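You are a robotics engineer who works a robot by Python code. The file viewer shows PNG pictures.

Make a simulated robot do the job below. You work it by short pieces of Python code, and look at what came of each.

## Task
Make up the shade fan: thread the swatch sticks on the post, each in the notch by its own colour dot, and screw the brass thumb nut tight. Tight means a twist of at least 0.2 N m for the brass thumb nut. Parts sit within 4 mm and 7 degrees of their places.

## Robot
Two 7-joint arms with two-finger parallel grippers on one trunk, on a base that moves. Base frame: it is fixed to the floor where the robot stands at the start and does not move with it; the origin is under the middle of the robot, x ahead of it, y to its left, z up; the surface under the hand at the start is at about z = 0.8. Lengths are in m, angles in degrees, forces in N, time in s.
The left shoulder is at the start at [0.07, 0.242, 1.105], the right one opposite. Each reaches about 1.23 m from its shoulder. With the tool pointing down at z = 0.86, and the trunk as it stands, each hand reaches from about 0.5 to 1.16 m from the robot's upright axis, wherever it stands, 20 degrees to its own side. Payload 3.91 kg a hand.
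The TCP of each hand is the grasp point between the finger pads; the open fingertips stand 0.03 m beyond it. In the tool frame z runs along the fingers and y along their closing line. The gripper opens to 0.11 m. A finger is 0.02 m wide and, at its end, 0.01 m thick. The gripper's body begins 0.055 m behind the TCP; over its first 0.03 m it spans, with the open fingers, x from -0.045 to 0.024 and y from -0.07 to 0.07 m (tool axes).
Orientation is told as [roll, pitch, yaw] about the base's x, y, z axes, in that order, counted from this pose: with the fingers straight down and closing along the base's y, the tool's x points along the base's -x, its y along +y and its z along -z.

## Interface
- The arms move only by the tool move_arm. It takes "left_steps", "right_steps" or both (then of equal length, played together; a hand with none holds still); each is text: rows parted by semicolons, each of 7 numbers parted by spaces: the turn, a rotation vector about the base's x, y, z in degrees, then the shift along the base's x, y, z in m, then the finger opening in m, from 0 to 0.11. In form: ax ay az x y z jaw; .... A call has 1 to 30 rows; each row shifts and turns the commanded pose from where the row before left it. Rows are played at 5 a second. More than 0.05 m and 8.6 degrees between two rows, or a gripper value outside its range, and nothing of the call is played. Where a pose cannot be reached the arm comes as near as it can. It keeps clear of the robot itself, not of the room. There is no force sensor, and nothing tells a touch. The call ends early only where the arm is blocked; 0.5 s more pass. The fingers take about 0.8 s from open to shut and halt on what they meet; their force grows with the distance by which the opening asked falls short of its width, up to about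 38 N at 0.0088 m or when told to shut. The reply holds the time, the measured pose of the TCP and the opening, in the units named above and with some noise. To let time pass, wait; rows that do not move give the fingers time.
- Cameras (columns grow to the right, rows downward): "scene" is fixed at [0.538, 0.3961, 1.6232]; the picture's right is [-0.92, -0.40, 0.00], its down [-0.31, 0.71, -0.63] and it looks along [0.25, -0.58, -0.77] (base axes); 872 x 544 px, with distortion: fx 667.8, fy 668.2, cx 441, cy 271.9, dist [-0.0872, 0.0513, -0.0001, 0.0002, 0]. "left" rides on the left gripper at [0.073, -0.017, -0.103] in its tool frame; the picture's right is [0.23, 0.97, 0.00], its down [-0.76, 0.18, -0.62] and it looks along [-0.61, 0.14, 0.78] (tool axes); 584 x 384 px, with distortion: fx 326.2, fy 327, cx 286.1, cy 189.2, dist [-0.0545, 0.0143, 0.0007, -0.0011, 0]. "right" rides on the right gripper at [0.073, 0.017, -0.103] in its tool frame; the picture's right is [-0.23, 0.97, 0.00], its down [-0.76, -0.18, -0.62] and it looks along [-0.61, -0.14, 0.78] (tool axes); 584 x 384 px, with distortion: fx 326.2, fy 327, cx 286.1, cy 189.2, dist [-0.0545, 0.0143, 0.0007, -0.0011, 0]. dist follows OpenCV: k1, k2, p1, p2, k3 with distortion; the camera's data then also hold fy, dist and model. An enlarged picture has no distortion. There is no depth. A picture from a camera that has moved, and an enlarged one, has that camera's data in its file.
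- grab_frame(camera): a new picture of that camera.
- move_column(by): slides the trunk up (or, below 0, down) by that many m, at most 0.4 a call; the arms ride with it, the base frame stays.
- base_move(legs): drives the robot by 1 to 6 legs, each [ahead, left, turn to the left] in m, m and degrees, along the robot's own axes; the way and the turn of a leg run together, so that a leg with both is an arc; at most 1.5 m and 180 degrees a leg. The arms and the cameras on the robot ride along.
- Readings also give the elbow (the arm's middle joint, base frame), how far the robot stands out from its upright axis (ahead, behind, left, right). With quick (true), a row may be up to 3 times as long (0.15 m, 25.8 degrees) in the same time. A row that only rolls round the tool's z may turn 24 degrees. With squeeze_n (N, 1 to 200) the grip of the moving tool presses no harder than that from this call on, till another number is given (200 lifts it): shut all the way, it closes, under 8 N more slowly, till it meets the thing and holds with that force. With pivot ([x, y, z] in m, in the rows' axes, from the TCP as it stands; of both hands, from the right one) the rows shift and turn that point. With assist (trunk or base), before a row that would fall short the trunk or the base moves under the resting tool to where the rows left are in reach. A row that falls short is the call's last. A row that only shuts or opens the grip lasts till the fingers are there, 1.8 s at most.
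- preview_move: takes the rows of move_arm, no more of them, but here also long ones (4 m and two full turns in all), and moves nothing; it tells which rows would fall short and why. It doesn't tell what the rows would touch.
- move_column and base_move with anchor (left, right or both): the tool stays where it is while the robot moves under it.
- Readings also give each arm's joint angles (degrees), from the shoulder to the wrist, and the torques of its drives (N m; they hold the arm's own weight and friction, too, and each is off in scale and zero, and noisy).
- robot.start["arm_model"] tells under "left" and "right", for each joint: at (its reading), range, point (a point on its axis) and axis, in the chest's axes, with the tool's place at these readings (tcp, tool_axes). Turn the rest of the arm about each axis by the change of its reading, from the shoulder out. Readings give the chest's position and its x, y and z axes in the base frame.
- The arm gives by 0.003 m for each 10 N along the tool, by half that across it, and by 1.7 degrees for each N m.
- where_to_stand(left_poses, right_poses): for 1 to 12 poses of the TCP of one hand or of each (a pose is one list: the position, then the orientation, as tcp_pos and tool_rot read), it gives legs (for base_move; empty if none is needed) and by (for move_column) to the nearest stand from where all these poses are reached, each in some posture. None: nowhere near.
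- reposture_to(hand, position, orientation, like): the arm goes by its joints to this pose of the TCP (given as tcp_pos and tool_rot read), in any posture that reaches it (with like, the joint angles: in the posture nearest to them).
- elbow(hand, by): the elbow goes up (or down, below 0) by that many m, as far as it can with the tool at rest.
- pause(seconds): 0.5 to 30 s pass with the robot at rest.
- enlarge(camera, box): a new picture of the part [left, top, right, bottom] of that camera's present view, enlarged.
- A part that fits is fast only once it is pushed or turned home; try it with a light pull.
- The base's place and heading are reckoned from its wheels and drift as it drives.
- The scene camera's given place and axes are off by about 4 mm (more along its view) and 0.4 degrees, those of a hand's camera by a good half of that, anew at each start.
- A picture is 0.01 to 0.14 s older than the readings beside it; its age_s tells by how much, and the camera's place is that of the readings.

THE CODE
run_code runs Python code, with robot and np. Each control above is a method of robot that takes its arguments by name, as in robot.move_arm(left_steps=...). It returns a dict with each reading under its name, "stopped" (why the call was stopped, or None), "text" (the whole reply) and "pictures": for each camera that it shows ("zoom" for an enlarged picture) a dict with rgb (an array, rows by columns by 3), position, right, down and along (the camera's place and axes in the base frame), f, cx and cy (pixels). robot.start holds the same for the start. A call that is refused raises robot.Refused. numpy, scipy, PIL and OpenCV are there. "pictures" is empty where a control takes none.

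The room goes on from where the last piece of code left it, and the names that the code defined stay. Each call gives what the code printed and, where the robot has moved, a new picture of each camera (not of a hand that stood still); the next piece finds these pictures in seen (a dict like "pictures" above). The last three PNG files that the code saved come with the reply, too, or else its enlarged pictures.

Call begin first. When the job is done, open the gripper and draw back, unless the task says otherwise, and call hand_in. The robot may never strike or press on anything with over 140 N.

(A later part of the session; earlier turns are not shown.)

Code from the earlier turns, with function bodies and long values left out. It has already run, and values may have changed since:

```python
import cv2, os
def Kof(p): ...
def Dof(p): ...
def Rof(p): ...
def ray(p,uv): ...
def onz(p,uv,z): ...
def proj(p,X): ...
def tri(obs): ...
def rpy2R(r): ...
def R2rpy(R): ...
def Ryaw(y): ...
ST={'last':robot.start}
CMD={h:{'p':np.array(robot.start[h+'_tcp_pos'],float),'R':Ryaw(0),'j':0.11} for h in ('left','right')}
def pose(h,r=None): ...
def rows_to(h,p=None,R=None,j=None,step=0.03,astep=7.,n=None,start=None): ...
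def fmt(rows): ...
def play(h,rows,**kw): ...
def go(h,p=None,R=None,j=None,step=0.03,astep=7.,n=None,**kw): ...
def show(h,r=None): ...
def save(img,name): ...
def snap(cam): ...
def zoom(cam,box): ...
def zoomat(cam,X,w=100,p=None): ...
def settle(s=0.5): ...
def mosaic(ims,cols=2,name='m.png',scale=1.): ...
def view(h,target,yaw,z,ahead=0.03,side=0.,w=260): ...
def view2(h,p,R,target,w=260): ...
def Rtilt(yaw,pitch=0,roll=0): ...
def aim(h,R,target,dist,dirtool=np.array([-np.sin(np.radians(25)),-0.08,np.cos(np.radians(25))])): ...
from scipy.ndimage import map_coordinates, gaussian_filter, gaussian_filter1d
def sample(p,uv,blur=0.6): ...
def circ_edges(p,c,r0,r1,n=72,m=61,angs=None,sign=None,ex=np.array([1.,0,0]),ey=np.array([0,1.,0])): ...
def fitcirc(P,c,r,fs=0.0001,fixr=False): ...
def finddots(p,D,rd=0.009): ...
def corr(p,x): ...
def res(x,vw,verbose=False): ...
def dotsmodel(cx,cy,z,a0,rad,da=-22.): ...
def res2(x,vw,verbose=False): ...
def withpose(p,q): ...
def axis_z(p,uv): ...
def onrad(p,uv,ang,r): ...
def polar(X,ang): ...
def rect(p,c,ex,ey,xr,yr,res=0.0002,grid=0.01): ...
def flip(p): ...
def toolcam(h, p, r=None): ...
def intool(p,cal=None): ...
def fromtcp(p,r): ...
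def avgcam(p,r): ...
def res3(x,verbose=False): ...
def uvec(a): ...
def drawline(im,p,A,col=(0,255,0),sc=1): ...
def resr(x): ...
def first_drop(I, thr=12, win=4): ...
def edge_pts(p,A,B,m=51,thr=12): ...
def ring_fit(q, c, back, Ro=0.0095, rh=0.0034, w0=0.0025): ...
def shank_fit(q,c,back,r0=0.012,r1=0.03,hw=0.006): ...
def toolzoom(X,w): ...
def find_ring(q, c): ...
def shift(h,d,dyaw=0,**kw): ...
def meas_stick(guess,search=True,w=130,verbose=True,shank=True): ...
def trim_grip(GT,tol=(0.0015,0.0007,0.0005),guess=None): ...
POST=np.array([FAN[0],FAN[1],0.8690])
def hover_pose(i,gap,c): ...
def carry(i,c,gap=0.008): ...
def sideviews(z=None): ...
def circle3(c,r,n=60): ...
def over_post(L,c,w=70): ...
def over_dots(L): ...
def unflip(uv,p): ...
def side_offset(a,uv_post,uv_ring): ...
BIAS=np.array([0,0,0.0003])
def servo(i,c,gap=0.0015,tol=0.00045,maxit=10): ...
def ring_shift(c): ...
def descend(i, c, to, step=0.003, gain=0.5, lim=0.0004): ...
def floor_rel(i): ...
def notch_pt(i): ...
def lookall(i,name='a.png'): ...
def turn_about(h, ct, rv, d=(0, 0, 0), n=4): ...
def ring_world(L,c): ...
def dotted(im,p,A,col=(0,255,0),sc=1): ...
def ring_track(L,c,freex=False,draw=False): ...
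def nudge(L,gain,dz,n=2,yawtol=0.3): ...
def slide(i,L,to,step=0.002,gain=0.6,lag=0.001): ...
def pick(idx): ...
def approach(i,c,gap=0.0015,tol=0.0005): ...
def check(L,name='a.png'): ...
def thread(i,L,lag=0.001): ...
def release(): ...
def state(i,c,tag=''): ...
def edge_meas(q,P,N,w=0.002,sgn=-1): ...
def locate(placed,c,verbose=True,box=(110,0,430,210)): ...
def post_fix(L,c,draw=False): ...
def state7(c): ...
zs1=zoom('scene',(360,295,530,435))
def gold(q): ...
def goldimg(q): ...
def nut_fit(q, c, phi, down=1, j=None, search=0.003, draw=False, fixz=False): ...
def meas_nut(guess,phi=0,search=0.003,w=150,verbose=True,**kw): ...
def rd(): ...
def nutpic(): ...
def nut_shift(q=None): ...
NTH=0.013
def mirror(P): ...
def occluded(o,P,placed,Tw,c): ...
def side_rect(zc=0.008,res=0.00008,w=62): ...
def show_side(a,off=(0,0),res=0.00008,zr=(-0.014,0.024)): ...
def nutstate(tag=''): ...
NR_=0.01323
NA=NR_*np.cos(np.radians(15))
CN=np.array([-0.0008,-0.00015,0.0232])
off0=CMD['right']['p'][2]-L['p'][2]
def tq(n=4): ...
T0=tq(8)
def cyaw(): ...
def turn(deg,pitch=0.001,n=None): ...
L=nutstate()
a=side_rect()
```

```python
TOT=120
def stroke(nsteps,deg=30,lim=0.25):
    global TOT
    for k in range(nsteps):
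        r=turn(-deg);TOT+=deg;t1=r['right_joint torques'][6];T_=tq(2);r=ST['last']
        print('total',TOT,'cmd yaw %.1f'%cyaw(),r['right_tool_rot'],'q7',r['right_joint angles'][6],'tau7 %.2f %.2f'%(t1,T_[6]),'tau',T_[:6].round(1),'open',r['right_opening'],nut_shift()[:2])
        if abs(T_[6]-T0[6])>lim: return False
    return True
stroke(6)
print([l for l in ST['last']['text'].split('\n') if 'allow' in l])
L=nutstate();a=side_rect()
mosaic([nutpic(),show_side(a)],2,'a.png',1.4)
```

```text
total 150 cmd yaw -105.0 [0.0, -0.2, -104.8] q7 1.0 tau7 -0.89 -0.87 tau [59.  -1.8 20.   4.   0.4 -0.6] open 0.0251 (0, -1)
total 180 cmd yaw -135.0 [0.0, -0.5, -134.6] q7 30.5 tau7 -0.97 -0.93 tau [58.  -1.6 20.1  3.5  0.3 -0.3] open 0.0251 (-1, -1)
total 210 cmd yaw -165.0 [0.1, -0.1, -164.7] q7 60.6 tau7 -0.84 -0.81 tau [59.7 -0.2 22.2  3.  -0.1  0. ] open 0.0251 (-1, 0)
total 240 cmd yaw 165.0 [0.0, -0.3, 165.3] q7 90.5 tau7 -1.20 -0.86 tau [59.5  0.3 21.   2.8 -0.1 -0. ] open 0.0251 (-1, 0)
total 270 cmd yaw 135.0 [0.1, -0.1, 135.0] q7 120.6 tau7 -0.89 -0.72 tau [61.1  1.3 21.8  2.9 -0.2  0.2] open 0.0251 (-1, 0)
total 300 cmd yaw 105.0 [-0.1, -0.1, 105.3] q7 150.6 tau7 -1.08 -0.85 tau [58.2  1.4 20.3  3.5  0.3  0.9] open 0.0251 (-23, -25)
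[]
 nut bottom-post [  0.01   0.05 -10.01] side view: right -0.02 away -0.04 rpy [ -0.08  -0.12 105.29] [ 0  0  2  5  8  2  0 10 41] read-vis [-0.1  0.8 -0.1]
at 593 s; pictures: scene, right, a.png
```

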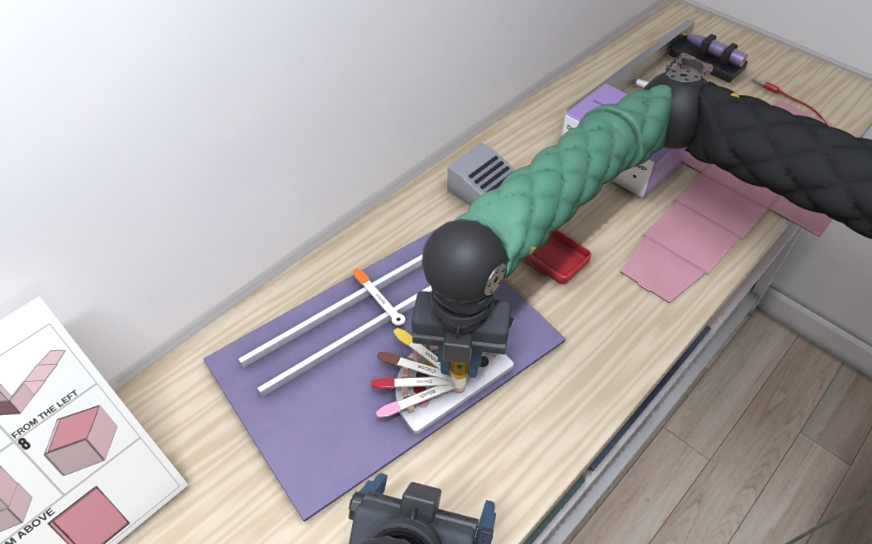

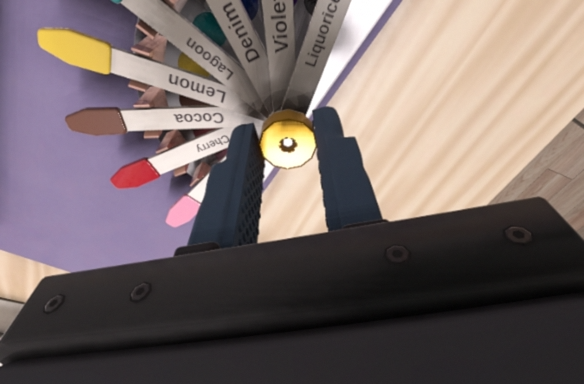

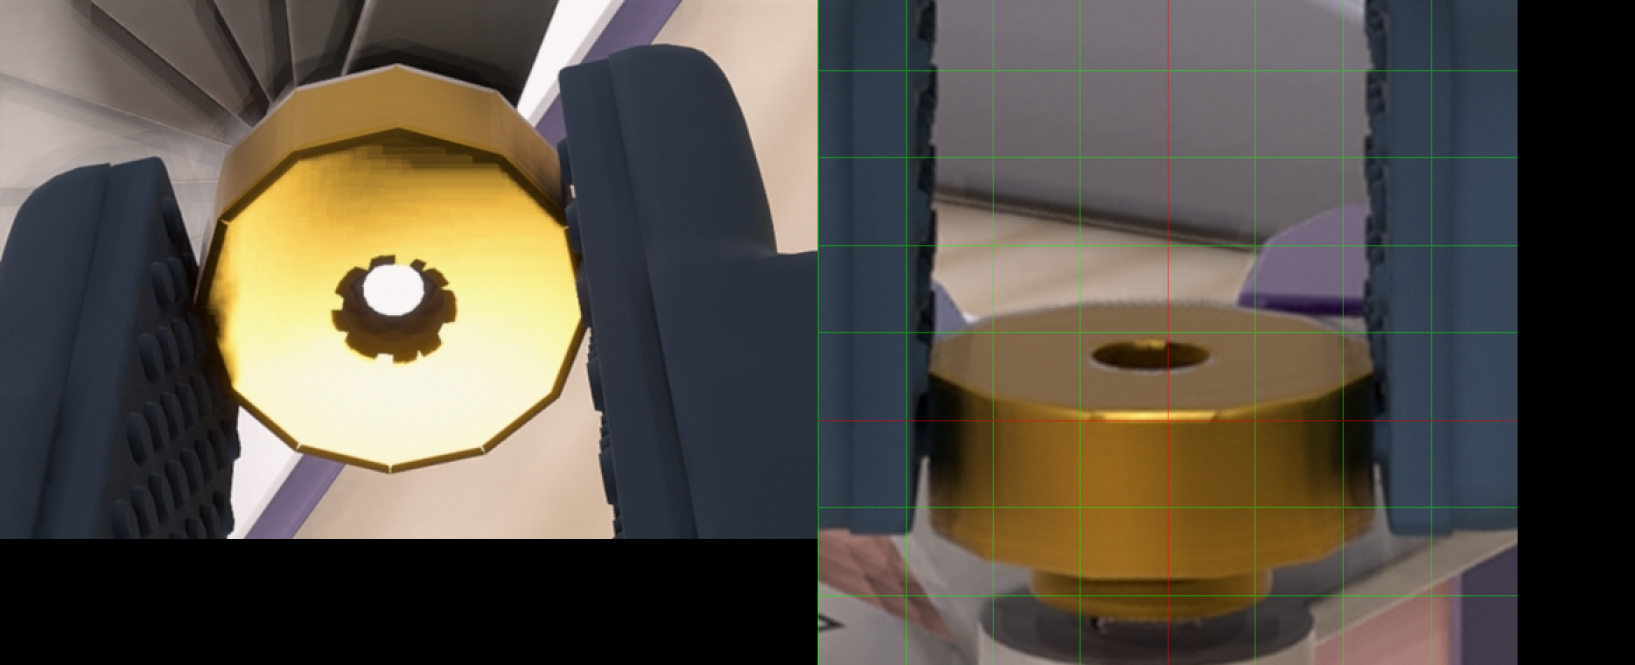

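```python
NZ=-0.0100   # nut bottom relative to the post top
def regrip(back,NZ,sq=30):
    global CN
    go('right',j=0.036);settle(0.5)
    turn_about('right',CN,[0,0,back/2],n=int(np.ceil(back/2/8)));turn_about('right',CN,[0,0,back/2],n=int(np.ceil(back/2/8)));settle(0.7)
    CN=np.array([0,-0.00015,0.0222])
    for it in range(8):
        L=nutstate();e=L['e']-[0,0,NZ]
        if np.hypot(*e[:2])<0.00045 and abs(e[2])<0.0008: break
        shift('right',-0.6*e,n=2);settle(0.5)
    m=meas_nut(CN,search=0.0015);print('nut phi',m['phi'])
    go('right',j=0.0,squeeze_n=sq);settle(0.7);L=nutstate('gripped')
    CN=L['R'].T@(POST+[0,0,NZ+NTH]-BIAS-L['p']);print('CN',CN*1e3);show('right')
    return m
m=regrip(300,NZ);REF=nutpic();T0=tq(6);print(T0)
a=side_rect();mosaic([m['I'],show_side(a)],2,'a.png',1.4)
```

```text
nut bottom-post [-0.92  0.53 -8.48] side view: right 0.74 away -0.75 rpy [ 0.04  0.2  45.01] [ 0  0  0  0  0  0  5 43 36] read-vis [-0.6  0.9 -0. ]
 nut bottom-post [-0.15 -0.75 -9.28] side view: right 0.35 away 0.69 rpy [ 0.01  0.16 45.04] [ 0  0  0  0  0  1  4 42 35] read-vis [-0.6  1.5  0.6]
 nut bottom-post [ -0.91  -0.65 -10.63] side view: right 1.05 away 0.38 rpy [ 0.01  0.15 44.97] [ 0  0  0  0  0  0  5 49 25] read-vis [ 0.2 -0.3 -0.2]
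 nut bottom-post [ -0.82  -0.21 -10.04] side view: right 0.84 away -0.02 rpy [ 0.06  0.13 45.  ] [ 0  0  0  0  0  0  5 47 31] read-vis [-0.4  0.4 -0.4]
 nut bottom-post [-0.09  0.26 -9.44] side view: right 0.02 away -0.28 rpy [-0.01  0.17 45.02] [ 0  0  0  0  0  0  5 45 35] read-vis [-1.  -0.7  0.2]
nut(tool,mm) [-1.44 -0.71 25.32] phi -0.88 h 8.54 73 82
nut phi -0.8822940506523285
gripped nut bottom-post [ 0.04  0.09 -9.61] side view: right -0.06 away -0.08 rpy [-0.01  0.06 45.01] [ 0  0  0  0  0  1  4 44 37] read-vis [-1.  -0.7  0.2]
CN [ 0.1031 -0.1902 22.5856]
right t 609.6 [ 0.7015 -0.0301  0.8945] [ 0.   0.1 45. ] open 0.0235 cmd [ 0.7047 -0.0308  0.8915] [ 0.  0. 45.] q [85.2, 33.2, -85.4, 110.1, -93.5, 93.1, -148.4]
[57.395   0.0067 20.2367  2.185   0.2517  0.39   -0.7917]
at 613 s; pictures: scene, right, a.png
```

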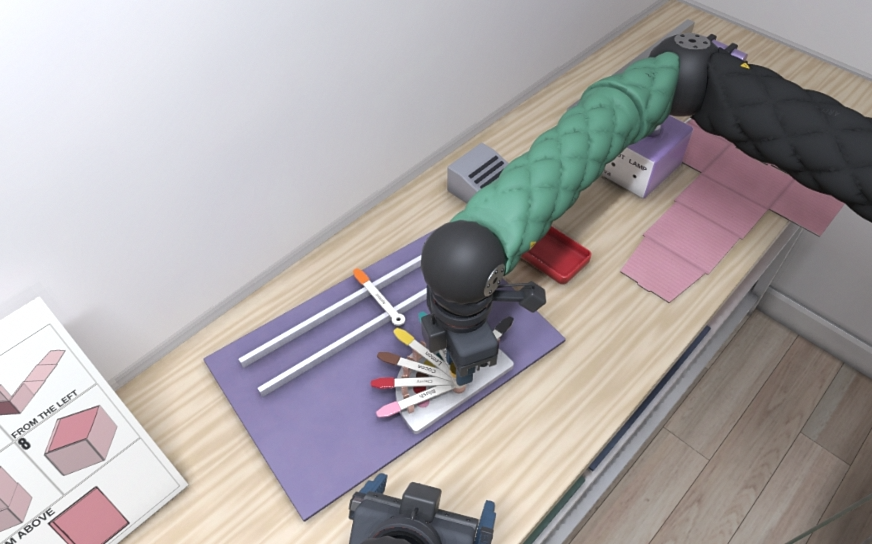

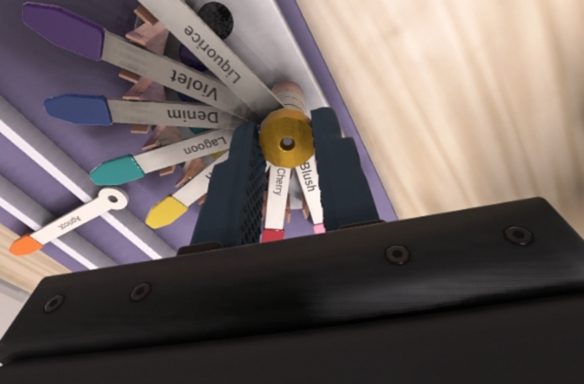

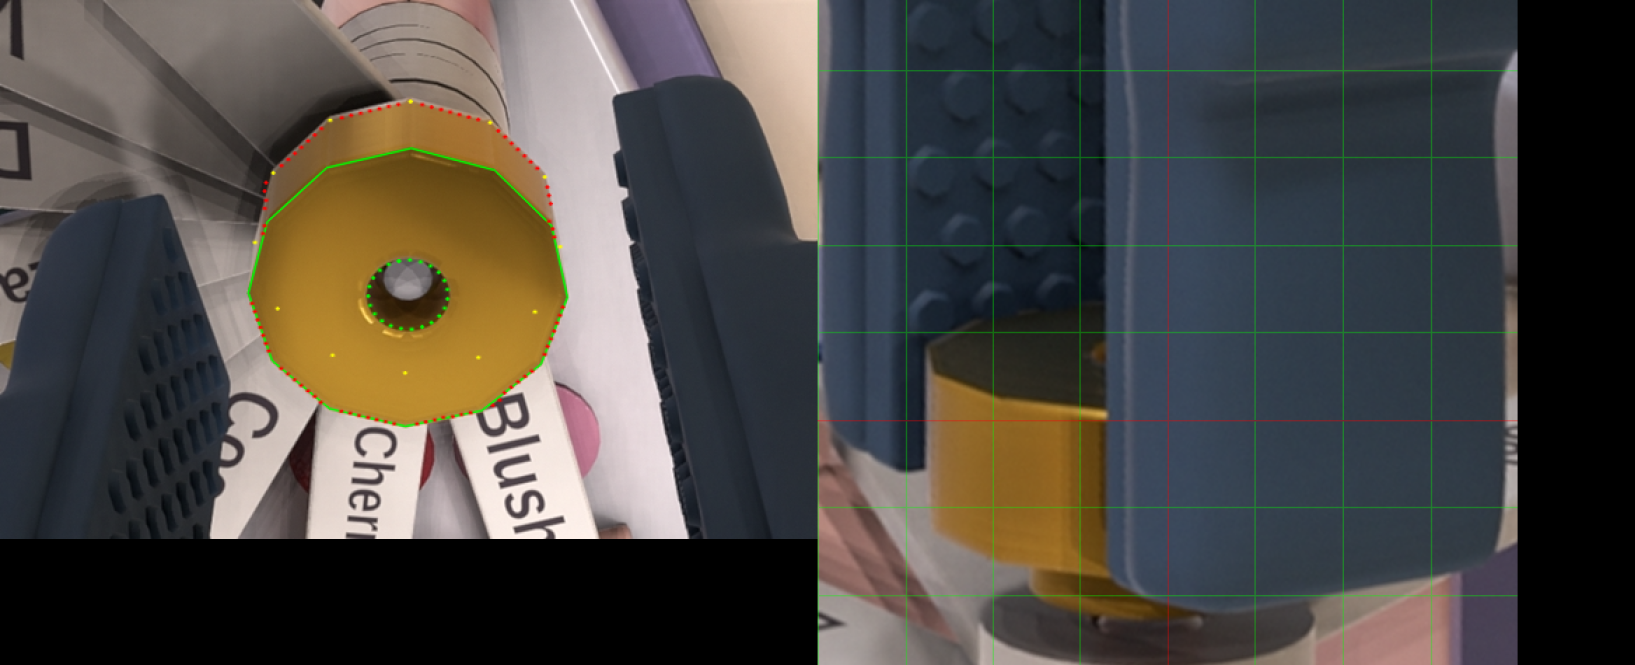

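```python
T0[6]=-0.82
ok=stroke(10)
L=nutstate();a=side_rect()
mosaic([nutpic(),show_side(a,zr=(-0.022,0.012))],2,'a.png',1.4)
```

```text
total 330 cmd yaw 15.0 [-0.1, 0.2, 15.0] q7 -118.5 tau7 -0.83 -0.81 tau [58.3  0.1 21.4  1.  -0.1 -0.2] open 0.0235 (0, 0)
total 360 cmd yaw -15.0 [-0.1, 0.0, -15.3] q7 -88.2 tau7 -0.97 -0.78 tau [58.1  0.9 19.4  1.4  0.   0.5] open 0.0235 (0, 0)
total 390 cmd yaw -45.0 [-0.5, 0.2, -45.3] q7 -58.5 tau7 -1.02 -0.81 tau [59.4  0.5 20.5  0.4 -0.6 -0.3] open 0.0235 (-1, 0)
total 420 cmd yaw -75.0 [-0.5, 0.1, -75.2] q7 -28.7 tau7 -0.88 -0.85 tau [59.4 -1.  21.7  1.6 -0.1 -0.5] open 0.0235 (-1, 0)
total 450 cmd yaw -105.0 [-0.3, 0.1, -105.2] q7 1.4 tau7 -0.79 -0.73 tau [58.7  0.7 20.5  1.4 -0.1  0.2] open 0.0235 (-1, 0)
total 480 cmd yaw -135.0 [-0.1, -0.1, -135.0] q7 31.5 tau7 -0.80 -0.89 tau [62.7 -1.5 23.2  3.3  0.3 -0.3] open 0.0235 (-1, 0)
total 510 cmd yaw -165.0 [0.1, -0.2, -165.3] q7 61.5 tau7 -0.78 -0.84 tau [61.9 -0.2 22.2  1.8 -0.1 -0.2] open 0.0235 (-1, 0)
total 540 cmd yaw 165.0 [0.0, -0.4, 165.2] q7 90.9 tau7 -0.71 -0.81 tau [62.8  1.1 22.3  2.3 -0.2  0.2] open 0.0235 (-1, 0)
total 570 cmd yaw 135.0 [0.0, -0.4, 134.9] q7 121.1 tau7 -0.90 -0.77 tau [64.8 -1.  23.7  4.3  0.3 -0.1] open 0.0233 (-1, 0)
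total 600 cmd yaw 105.0 [0.2, -0.2, 104.9] q7 150.9 tau7 -1.05 -0.74 tau [62.   0.6 22.   2.8 -0.1  0.3] open 0.0233 (0, 0)
 nut bottom-post [  0.42   0.21 -11.22] side view: right -0.46 away -0.09 rpy [  0.18  -0.2  104.96] [ 0  0  2  5  8  4  0  8 40] read-vis [-1.3  0.1  0.2]
at 635 s; pictures: scene, right, a.png
```

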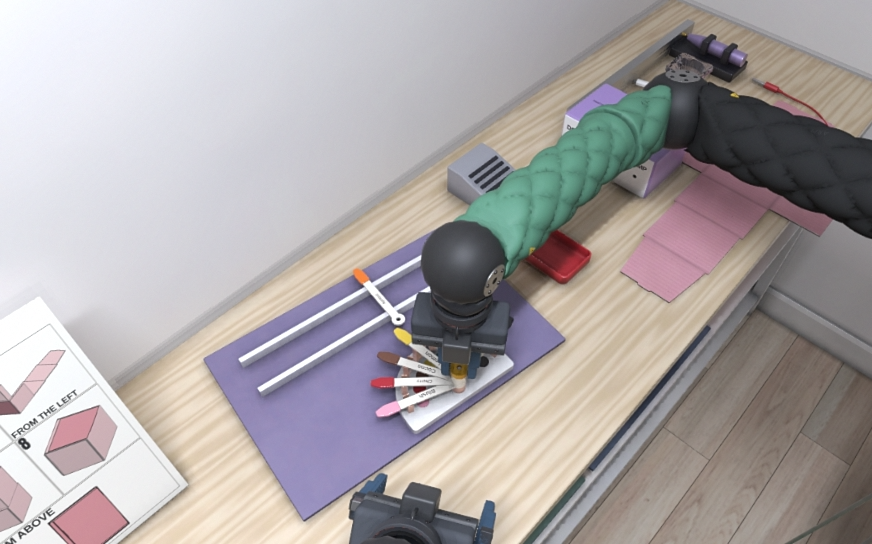

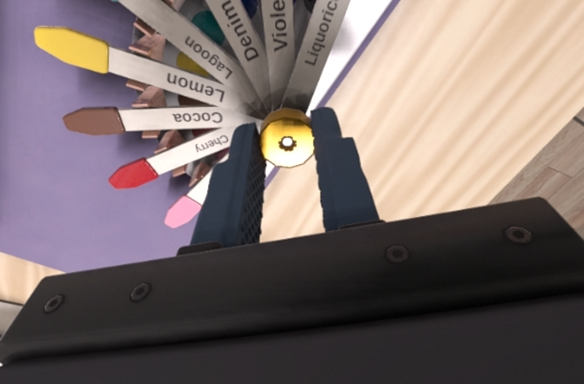

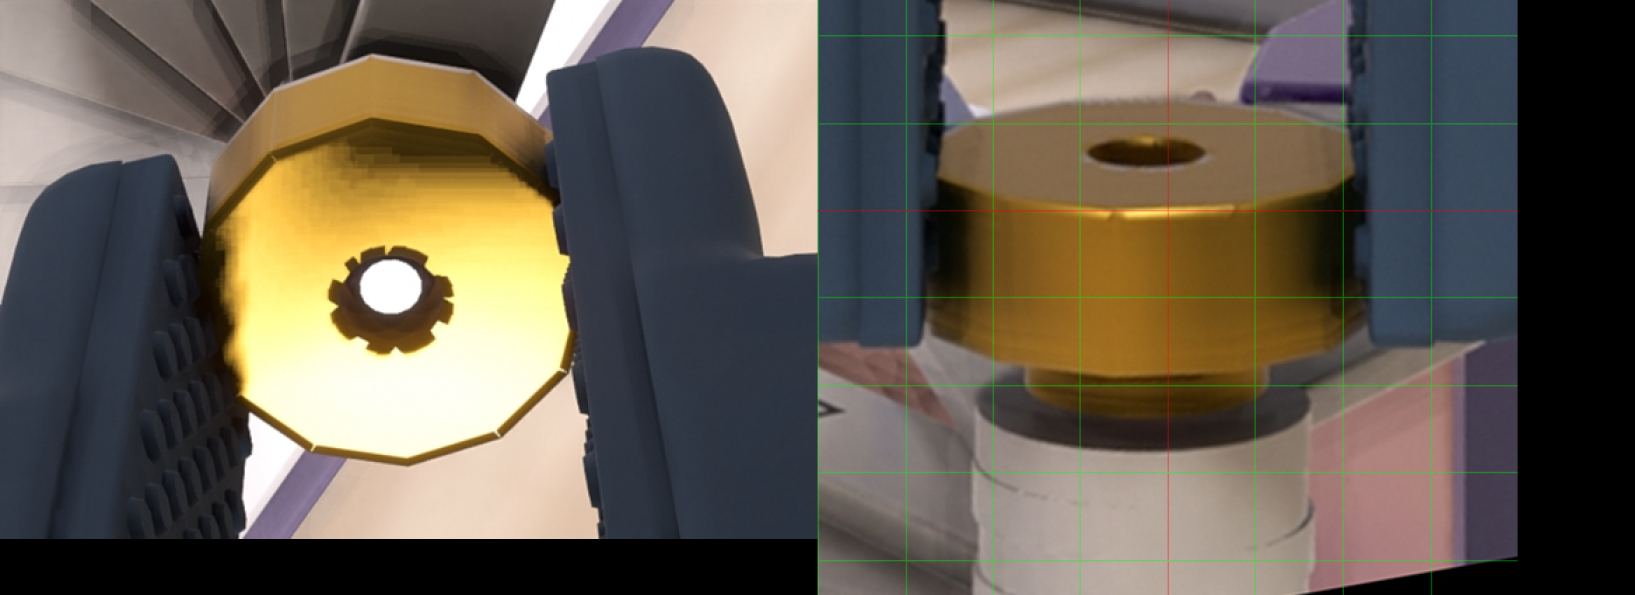

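```python
def regrip(back,NZ,sq=30,phi0=0):
    global CN
    go('right',j=0.036);settle(0.5)
    turn_about('right',CN,[0,0,back/2],n=int(np.ceil(back/2/8)));turn_about('right',CN,[0,0,back/2],n=int(np.ceil(back/2/8)));settle(0.7)
    CN=np.array([0,-0.00015,0.0222])
    ms=[meas_nut(CN+[-0.001,0,0.002],phi=p_,search=0.002,verbose=False) for p_ in (-10,0,10)];m=max(ms,key=lambda m:m['n']);print('nut phi',[(round(m['phi'],1),m['n']) for m in ms])
    turn_about('right',CN,[0,0,-m['phi']],n=2);settle(0.5)
    for it in range(8):
        L=nutstate();e=L['e']-[0,0,NZ]
        if np.hypot(*e[:2])<0.00045 and abs(e[2])<0.0008: break
        shift('right',-0.6*e,n=2);settle(0.5)
    m=meas_nut(CN+[-0.001,0,0.002],search=0.0015)
    go('right',j=0.0,squeeze_n=sq);settle(0.7);L=nutstate('gripped')
    CN=L['R'].T@(POST+[0,0,NZ+NTH]-BIAS-L['p']);print('CN',CN*1e3);show('right')
    return m
NZ=-0.0108
m=regrip(300,NZ);REF=nutpic();T1=tq(6);print(T1)
a=side_rect();mosaic([m['I'],show_side(a,zr=(-0.022,0.012))],2,'a.png',1.4)
```

```text
nut phi [(np.float64(-7.5), 74), (np.float64(-7.5), 74), (np.float64(-7.5), 74)]
 nut bottom-post [  1.22  -0.84 -10.54] side view: right -0.95 away 1.13 rpy [-0.22 -0.16 52.05] [ 0  0  0  0  0  2  7 23 29] read-vis [-1.  -0.6  0.8]
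 nut bottom-post [  0.14   0.24 -10.96] side view: right -0.20 away -0.19 rpy [-0.27 -0.1  52.07] [ 0  0  0  0  0  1  7 20 38] read-vis [-1.2  1.8  0.8]
nut(tool,mm) [-1.76 -1.03 25.25] phi 0.15 h 8.37 70 75
gripped nut bottom-post [  0.47  -0.22 -11.33] side view: right -0.40 away 0.34 rpy [-0.1   0.09 52.09] [ 0  0  0  0  0  2  6 21 29] read-vis [-0.7  1.2  0.4]
CN [ 0.1362  0.3381 21.672 ]
right t 651.9 [ 0.7022 -0.0285  0.893 ] [-0.1  0.1 52. ] open 0.0241 cmd [ 0.704  -0.0303  0.8905] [ 0.   0.  52.5] q [85.0, 33.2, -85.7, 110.2, -94.0, 92.9, -155.4]
[60.195  -1.485  22.0067  2.5533  0.3583 -0.365  -0.7767]
at 655 s; pictures: scene, right, a.png
```

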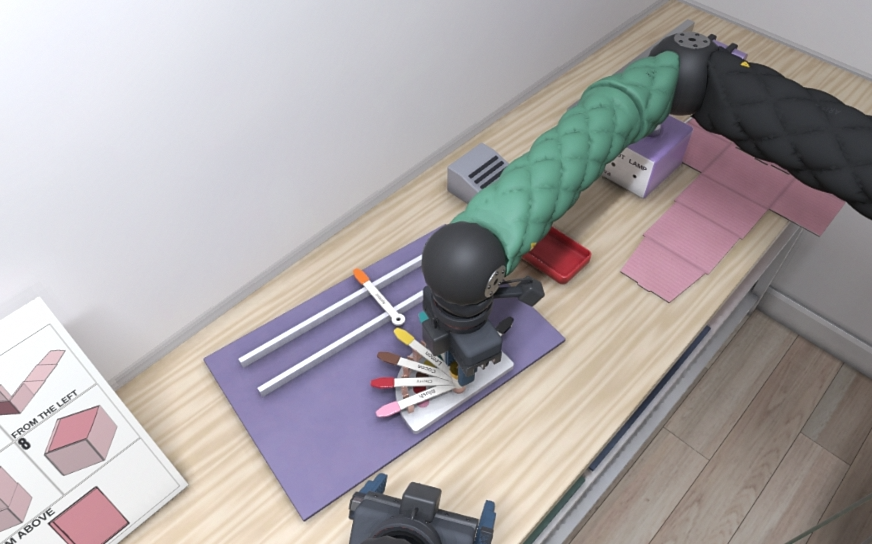

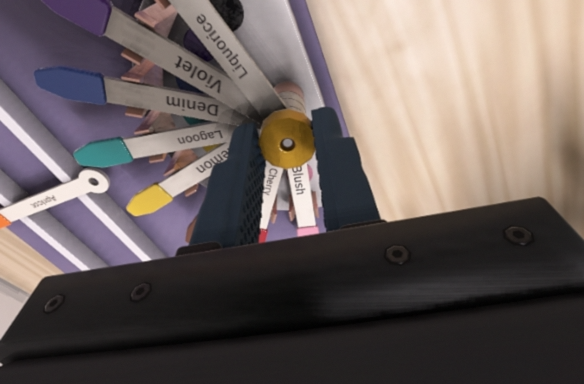

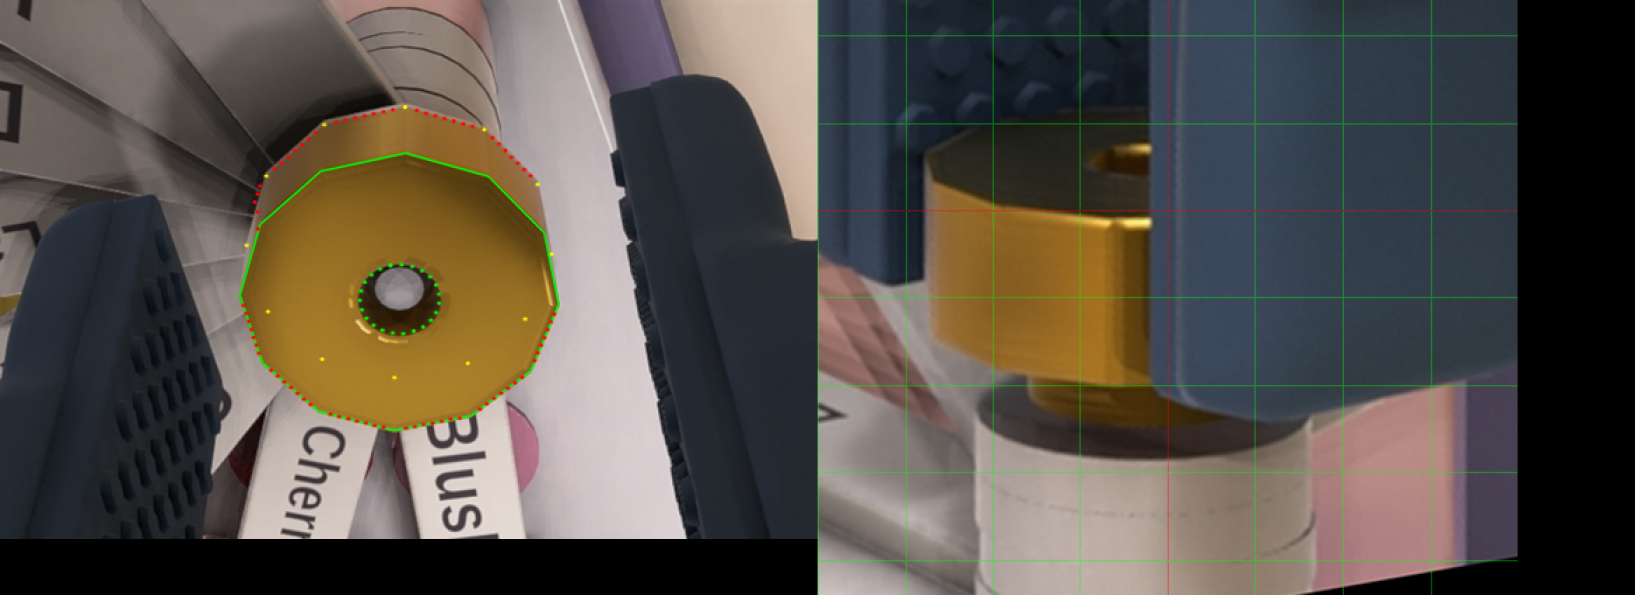

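```python
CN=np.array([0.0001,-0.00015,0.022])
PH={'x':np.array([-0.0014,-0.0007,0.0248,0.]),'h':0.0085}
def nut_phi():
    q=nutpic();b=gaussian_filter(np.sqrt(q['rgb'].astype(float)),(1.2,1.2,0));gy,gx=np.gradient(b,axis=(0,1));o=q['position'];Rq=Rof(q)
    def pr(P): Xc=(P-o)@Rq;return q['f']*Xc[...,:2]/Xc[...,2:]+[q['cx'],q['cy']]
    ss=np.linspace(-0.0029,0.0029,9)
    def score(x):
        tot=0
        for k in range(12):
            a=np.radians(x[3]+30*k);n=np.array([np.cos(a),np.sin(a),0]);t=np.array([-n[1],n[0],0])
            if abs(n[1])>0.8: continue
            for dz in ((0,PH['h']) if n[0]>0 else (0,)):
                P=x[:3]+n*NA+ss[:,None]*t+[0,0,dz];uv=pr(P);d=uv[-1]-uv[0];nn=np.array([-d[1],d[0]])/np.linalg.norm(d)
                g=np.array([map_coordinates(gx[...,c_],uv.T[::-1],order=1)*nn[0]+map_coordinates(gy[...,c_],uv.T[::-1],order=1)*nn[1] for c_ in range(3)])
                tot+=np.minimum(np.linalg.norm(g,axis=0),0.7).sum()*(0.3 if (n[0]>0 and dz==0) else 1)
        return tot
    best=(-1,None)
    for ph in np.arange(-15,15,1.5):
        for dx in (-0.0004,0,0.0004):
            x=PH['x']+[dx,0,0,0];x[3]=ph;s_=score(x)
            if s_>best[0]: best=(s_,x)
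    from scipy.optimize import minimize
    sc=np.array([1e-4,1e-4,1.])
    r_=minimize(lambda y:-score(best[1]+[y[0]*1e-4,y[1]*1e-4,0,y[2]]),[0,0,0],method='Nelder-Mead',options=dict(initial_simplex=[[0,0,0],[1.5,0,0],[0,1.5,0],[0,0,1]],xatol=0.1,fatol=0.05))
    x=best[1]+[r_.x[0]*1e-4,r_.x[1]*1e-4,0,r_.x[2]];PH['x'][:2]=0.5*PH['x'][:2]+0.5*x[:2]
    I=q['rgb'].copy();a=np.radians(x[3]+15+np.arange(13)*30);V=x[:3]+NR_*np.c_[np.cos(a),np.sin(a),0*a];drawline(I,q,V);dotted(I,q,V+[0,0,PH['h']],(255,0,0))
    return x[3],I
def stroke(nsteps,deg=15,lim=0.17,navg=3):
    global TOT,IMS
    for k in range(nsteps):
        r=turn(-deg);TOT+=deg;T_=tq(navg);r=ST['last'];ph,I=nut_phi();IMS.append(I)
        print('total',TOT,'cmd yaw %.1f'%cyaw(),r['right_tool_rot'],'q7',r['right_joint angles'][6],'tau7 %+.2f'%(T_[6]-T0[6]),'tau',T_[:6].round(1),'open',r['right_opening'],'phi %.1f'%ph)
        if abs(T_[6]-T0[6])>lim or ph<-11: return False
    return True
T0[6]=-0.81
IMS=[];ph,I=nut_phi();IMS.append(I);print(ph)
ok=stroke(12)
a=side_rect();mosaic([IMS[0],IMS[-1],show_side(a,zr=(-0.022,0.008))],3,'a.png')
```

```text
6.9948671418956305
total 615 cmd yaw 37.5 [0.0, 0.0, 37.1] q7 -140.4 tau7 -0.11 tau [57.5  0.3 20.7  2.5  0.5  0.7] open 0.0231 phi 6.9
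total 630 cmd yaw 22.5 [0.0, 0.1, 22.5] q7 -125.9 tau7 -0.06 tau [60.3 -2.  22.3  2.2  0.3 -0.5] open 0.0231 phi 6.9
total 645 cmd yaw 7.5 [0.0, 0.0, 7.5] q7 -110.8 tau7 +0.03 tau [59.1 -2.6 21.7  2.   0.2 -0.5] open 0.0231 phi 6.9
total 660 cmd yaw -7.5 [-0.2, -0.2, -8.0] q7 -95.3 tau7 -0.01 tau [59.7 -1.7 21.7  4.1  0.8 -0. ] open 0.0231 phi 7.0
total 675 cmd yaw -22.5 [-0.2, -0.2, -22.5] q7 -80.6 tau7 +0.00 tau [59.  -1.5 21.4  4.3  0.9  0.1] open 0.0231 phi 6.9
total 690 cmd yaw -37.5 [-0.3, 0.0, -37.7] q7 -65.6 tau7 -0.01 tau [64.4 -1.7 24.3  3.4  0.5 -0.2] open 0.0231 phi 6.9
total 705 cmd yaw -52.5 [-0.5, -0.1, -52.6] q7 -50.5 tau7 -0.03 tau [64.8 -1.6 24.2  3.5  0.4 -0.2] open 0.0231 phi 7.0
total 720 cmd yaw -67.5 [-0.2, 0.1, -67.8] q7 -35.7 tau7 -0.04 tau [62.7  0.6 23.   2.4  0.1  0.3] open 0.0231 phi 7.3
total 735 cmd yaw -82.5 [-0.1, 0.0, -82.8] q7 -20.6 tau7 -0.00 tau [63.9  0.3 23.4  2.5  0.   0.3] open 0.0231 phi 6.9
total 750 cmd yaw -97.5 [-0.4, 0.0, -97.6] q7 -6.0 tau7 +0.00 tau [62.6  0.2 22.6  1.9  0.   0.2] open 0.0231 phi 6.9
total 765 cmd yaw -112.5 [-0.3, 0.1, -112.3] q7 8.9 tau7 +0.02 tau [65.2 -1.1 24.6  3.1  0.3 -0.1] open 0.0231 phi 7.3
total 780 cmd yaw -127.5 [0.0, -0.2, -127.8] q7 24.3 tau7 -0.03 tau [63.6 -1.2 24.1  3.2  0.2 -0.2] open 0.0231 phi 6.9
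at 683 s; pictures: scene, right, a.png
```

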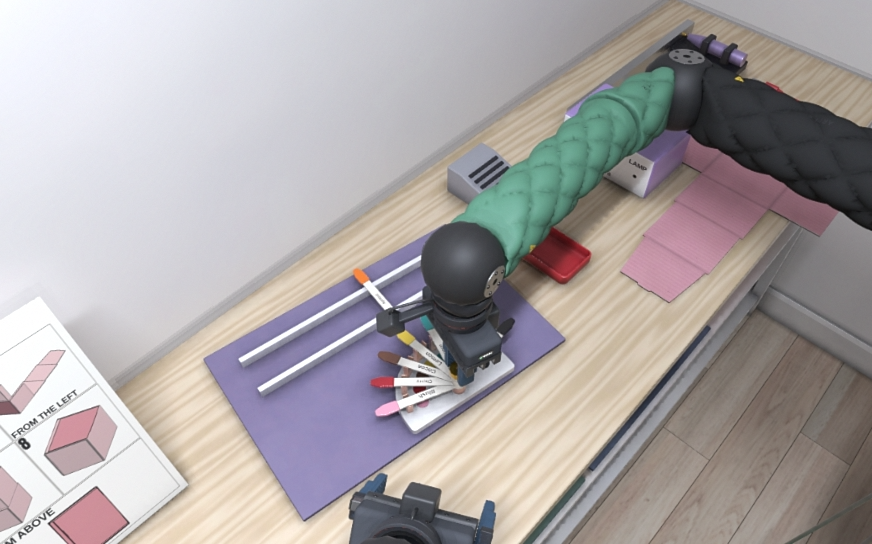

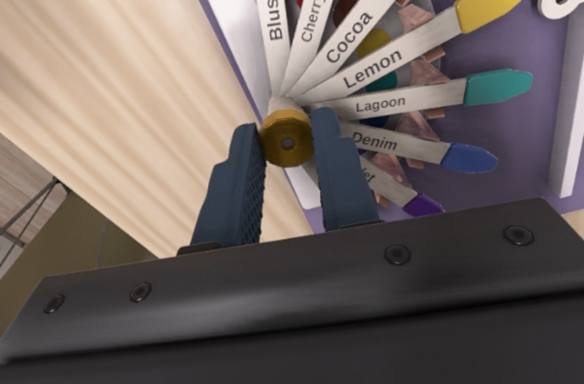

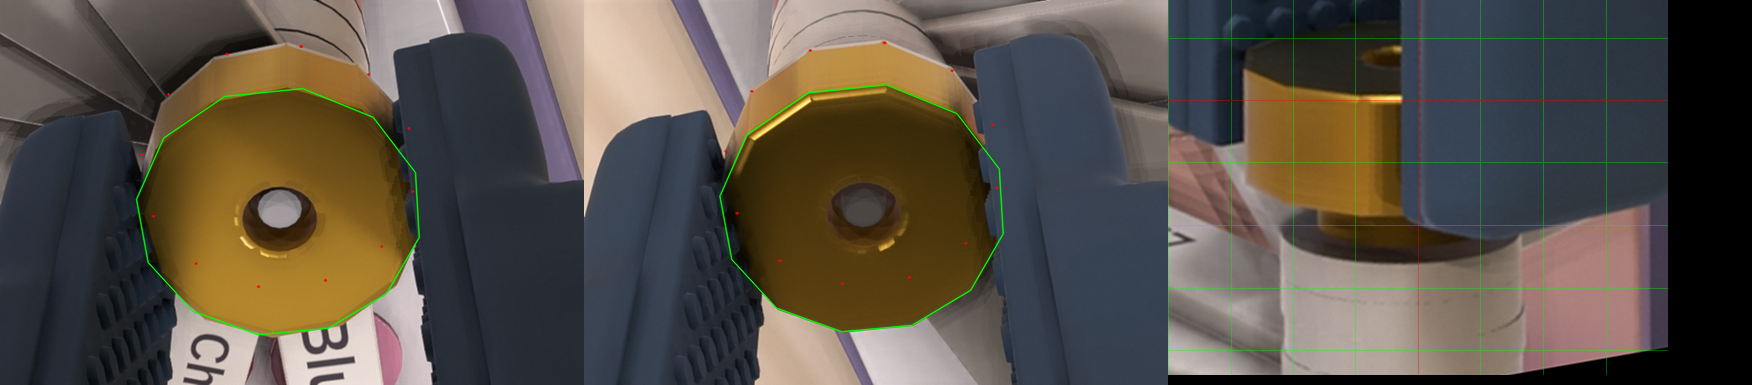

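```python
shift('right',[0,0,-0.0013],n=2);print(tq(3))
PH0=6.9
def stroke(nsteps,deg=10,lim=0.15,navg=3):
    global TOT,IMS
    for k in range(nsteps):
        r=turn(-deg);TOT+=deg;T_=tq(navg);r=ST['last'];ph,I=nut_phi();IMS.append(I)
        print('total',TOT,'cmd yaw %.1f'%cyaw(),r['right_tool_rot'],'q7',r['right_joint angles'][6],'tau7 %+.2f'%(T_[6]-T0[6]),'tau',T_[:6].round(1),'open',r['right_opening'],'phi %.1f'%ph)
        if abs(T_[6]-T0[6])>lim or abs(ph-PH0)>4: return False
    return True
ok=stroke(12)
a=side_rect();mosaic([IMS[-2],IMS[-1],show_side(a,zr=(-0.022,0.008))],3,'a.png')
```

```text
[60.5733  1.4233 21.7133  0.7233 -0.1567  0.1433 -0.8067]
total 790 cmd yaw -137.5 [0.2, -0.2, -137.7] q7 34.3 tau7 -0.02 tau [60.5  1.6 21.6  1.1 -0.1  0.2] open 0.0231 phi 6.9
total 800 cmd yaw -147.5 [0.0, -0.2, -147.5] q7 44.1 tau7 +0.05 tau [61.5  0.2 22.   1.8 -0.1  0.2] open 0.0231 phi 7.1
total 810 cmd yaw -157.5 [-0.2, -0.3, -157.7] q7 54.0 tau7 +0.01 tau [61.   1.8 22.3  1.  -0.3  0.4] open 0.0231 phi 7.0
total 820 cmd yaw -167.5 [-0.4, -0.3, -167.6] q7 63.8 tau7 -0.07 tau [61.6  1.9 21.4  1.2 -0.3  0.4] open 0.0231 phi 7.9
total 830 cmd yaw -177.5 [-0.1, -0.2, -177.7] q7 74.0 tau7 +0.04 tau [61.4  0.9 22.3  1.8 -0.1  0.1] open 0.0231 phi 7.3
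total 840 cmd yaw 172.5 [0.1, -0.2, 172.2] q7 84.1 tau7 -0.04 tau [63.6 -0.3 23.   2.6 -0.2  0. ] open 0.0231 phi 7.3
total 850 cmd yaw 162.5 [0.0, -0.1, 162.5] q7 93.8 tau7 -0.01 tau [62.9  0.6 22.7  2.4 -0.1  0.1] open 0.0231 phi 7.3
total 860 cmd yaw 152.5 [0.1, -0.3, 152.2] q7 104.1 tau7 -0.04 tau [62.6  0.7 22.6  2.1 -0.1  0.2] open 0.0231 phi 6.9
total 870 cmd yaw 142.5 [0.1, -0.2, 142.2] q7 114.0 tau7 -0.01 tau [61.3  0.7 22.   1.4 -0.3  0.3] open 0.0231 phi 7.2
total 880 cmd yaw 132.5 [0.0, -0.2, 132.4] q7 123.7 tau7 -0.04 tau [61.3  1.1 22.5  2.5 -0.1  0.2] open 0.0231 phi 6.9
total 890 cmd yaw 122.5 [0.0, -0.1, 122.5] q7 133.7 tau7 -0.02 tau [63.5  0.3 23.   3.4  0.2 -0. ] open 0.0231 phi 7.1
total 900 cmd yaw 112.5 [0.2, 0.0, 112.5] q7 143.5 tau7 -0.04 tau [62.1  1.  22.7  2.3 -0.   0.2] open 0.0231 phi 6.9
at 712 s; pictures: scene, right, a.png
```

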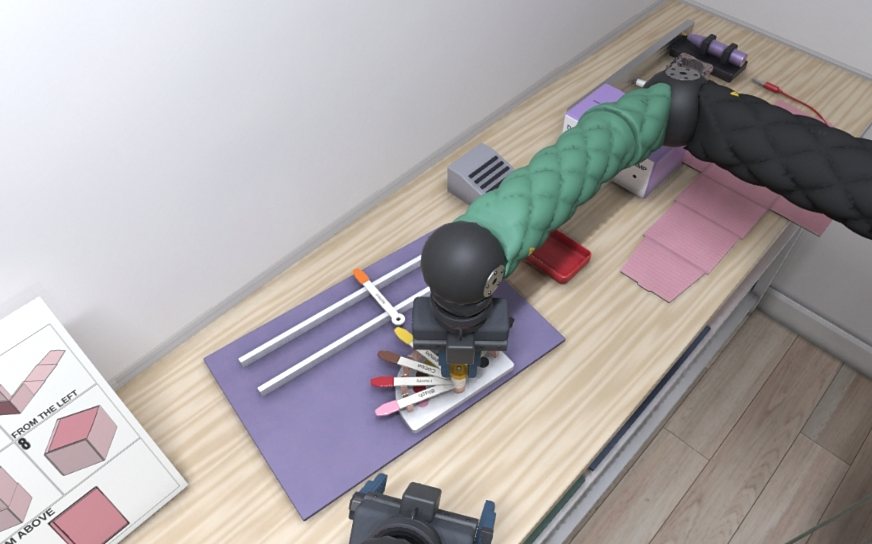

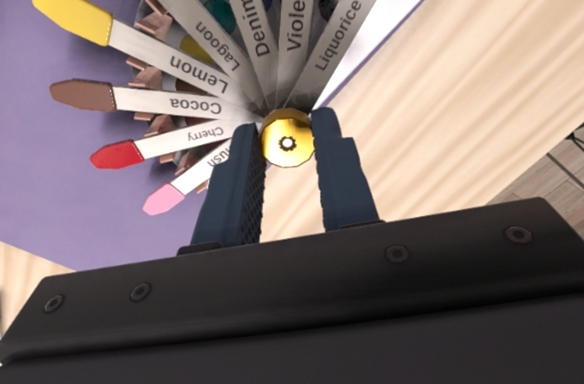

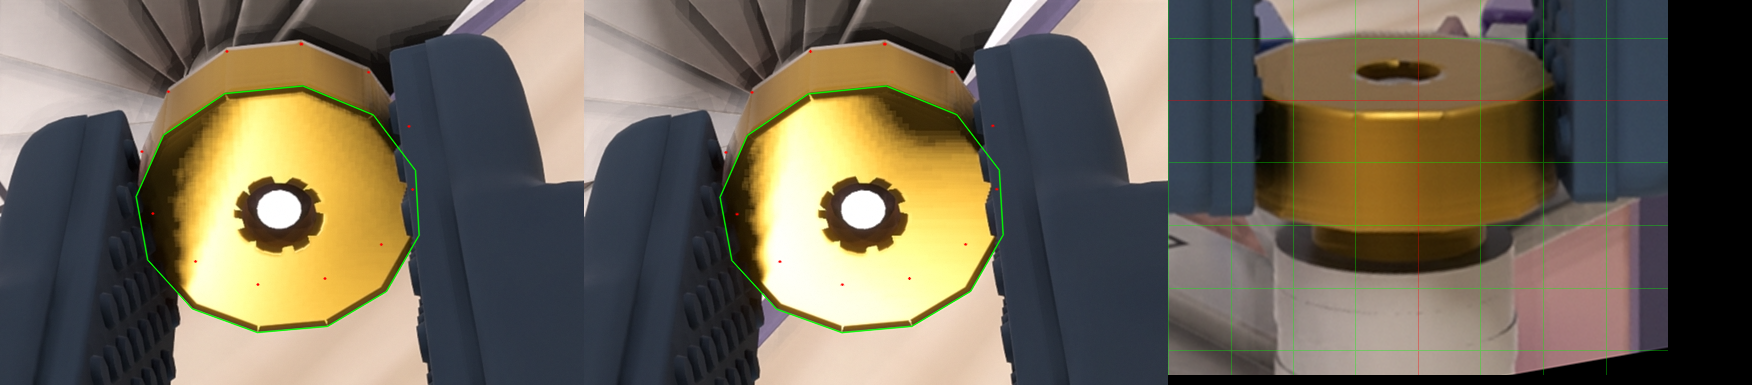

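```python
def regrip2(back,NZ,sq=30):
    global CN
    go('right',j=0.036);settle(0.5)
    turn_about('right',CN,[0,0,back/2],n=int(np.ceil(back/2/8)));turn_about('right',CN,[0,0,back/2],n=int(np.ceil(back/2/8)));settle(0.7)
    CN=np.array([0.0001,-0.00015,0.022])
    for it in range(8):
        L=nutstate();e=L['e']-[0,0,NZ]
        if np.hypot(*e[:2])<0.00045 and abs(e[2])<0.0008: break
        shift('right',-0.6*e,n=2);settle(0.5)
    m=meas_nut(CN+[-0.001,0,0.002],phi=7,search=0.0015);Tf=tq(6);print('free',Tf)
    go('right',j=0.0,squeeze_n=sq);settle(0.7);L=nutstate('gripped');show('right')
    return m,Tf
NZ=-0.0116
m,TF_=regrip2(270,NZ);print(tq(6));print(nut_phi()[0])
zs2=zoom('scene',(360,295,530,435))
def scene_shift(z):
    out=[]
    for (x,y) in ((165,405),(140,310),(280,490),(650,230)):
        t=zs1['rgb'][y:y+50,x:x+90];res=cv2.matchTemplate(z['rgb'][y-20:y+70,x-20:x+110].astype(np.float32),t.astype(np.float32),cv2.TM_CCOEFF_NORMED);iy,ix=np.unravel_index(np.argmax(res),res.shape);out.append((int(ix-20),int(iy-20),round(float(res.max()),2)))
    return out
print(scene_shift(zs2),zs2['f']);mosaic([zs1,zs2],2,'a.png')
```

```text
nut bottom-post [-0.07  1.03 -9.34] side view: right -0.20 away -1.01 rpy [-0.01 -0.01 22.35] [ 0  0  0  0  0  0  0 64 12] read-vis [-1.7  1.1 -2.2]
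 nut bottom-post [ 0.48  0.5  -9.89] side view: right -0.59 away -0.36 rpy [-0.   -0.01 22.35] [ 0  0  0  0  0  0  0 63 17] read-vis [-0.7 -0.4 -2.6]
 nut bottom-post [  0.41  -0.18 -10.52] side view: right -0.35 away 0.28 rpy [-0.03 -0.02 22.43] [ 0  0  0  0  0  0  0 64 17] read-vis [-1.9 -0.1 -1.5]
 nut bottom-post [ -0.35  -0.22 -11.31] side view: right 0.39 away 0.12 rpy [-0.02 -0.03 22.45] [ 0  0  0  0  0  0  0 65 17] read-vis [-1.  -0.2 -2.2]
nut(tool,mm) [-2.29 -0.49 22.88] phi 7.06 h 8.48 81 84
free [58.6533 -0.6867 21.0233  2.4833  0.3583 -0.0817 -0.8267]
gripped nut bottom-post [  0.59  -0.61 -14.19] side view: right -0.41 away 0.74 rpy [-0.06  0.22 22.4 ] [ 0  0  0  0  0  0  0 49 37] read-vis [-1.8  0.2  0.3]
right t 730.8 [ 0.7015 -0.0298  0.8898] [ 0.   0.2 22.3] open 0.0233 cmd [ 0.7036 -0.0311  0.8853] [ 0.   0.  22.5] q [84.9, 33.1, -84.9, 110.1, -93.5, 93.6, -125.7]
[57.9967 -1.9767 20.46    2.4267  0.3317 -0.4733 -0.8083]
9.489084399321568
[(-4, -6, 0.98), (-2, -5, 0.97), (-5, -3, 1.0), (1, 4, 0.99)] 2581.9
at 734 s; pictures: scene, right, a.png
```

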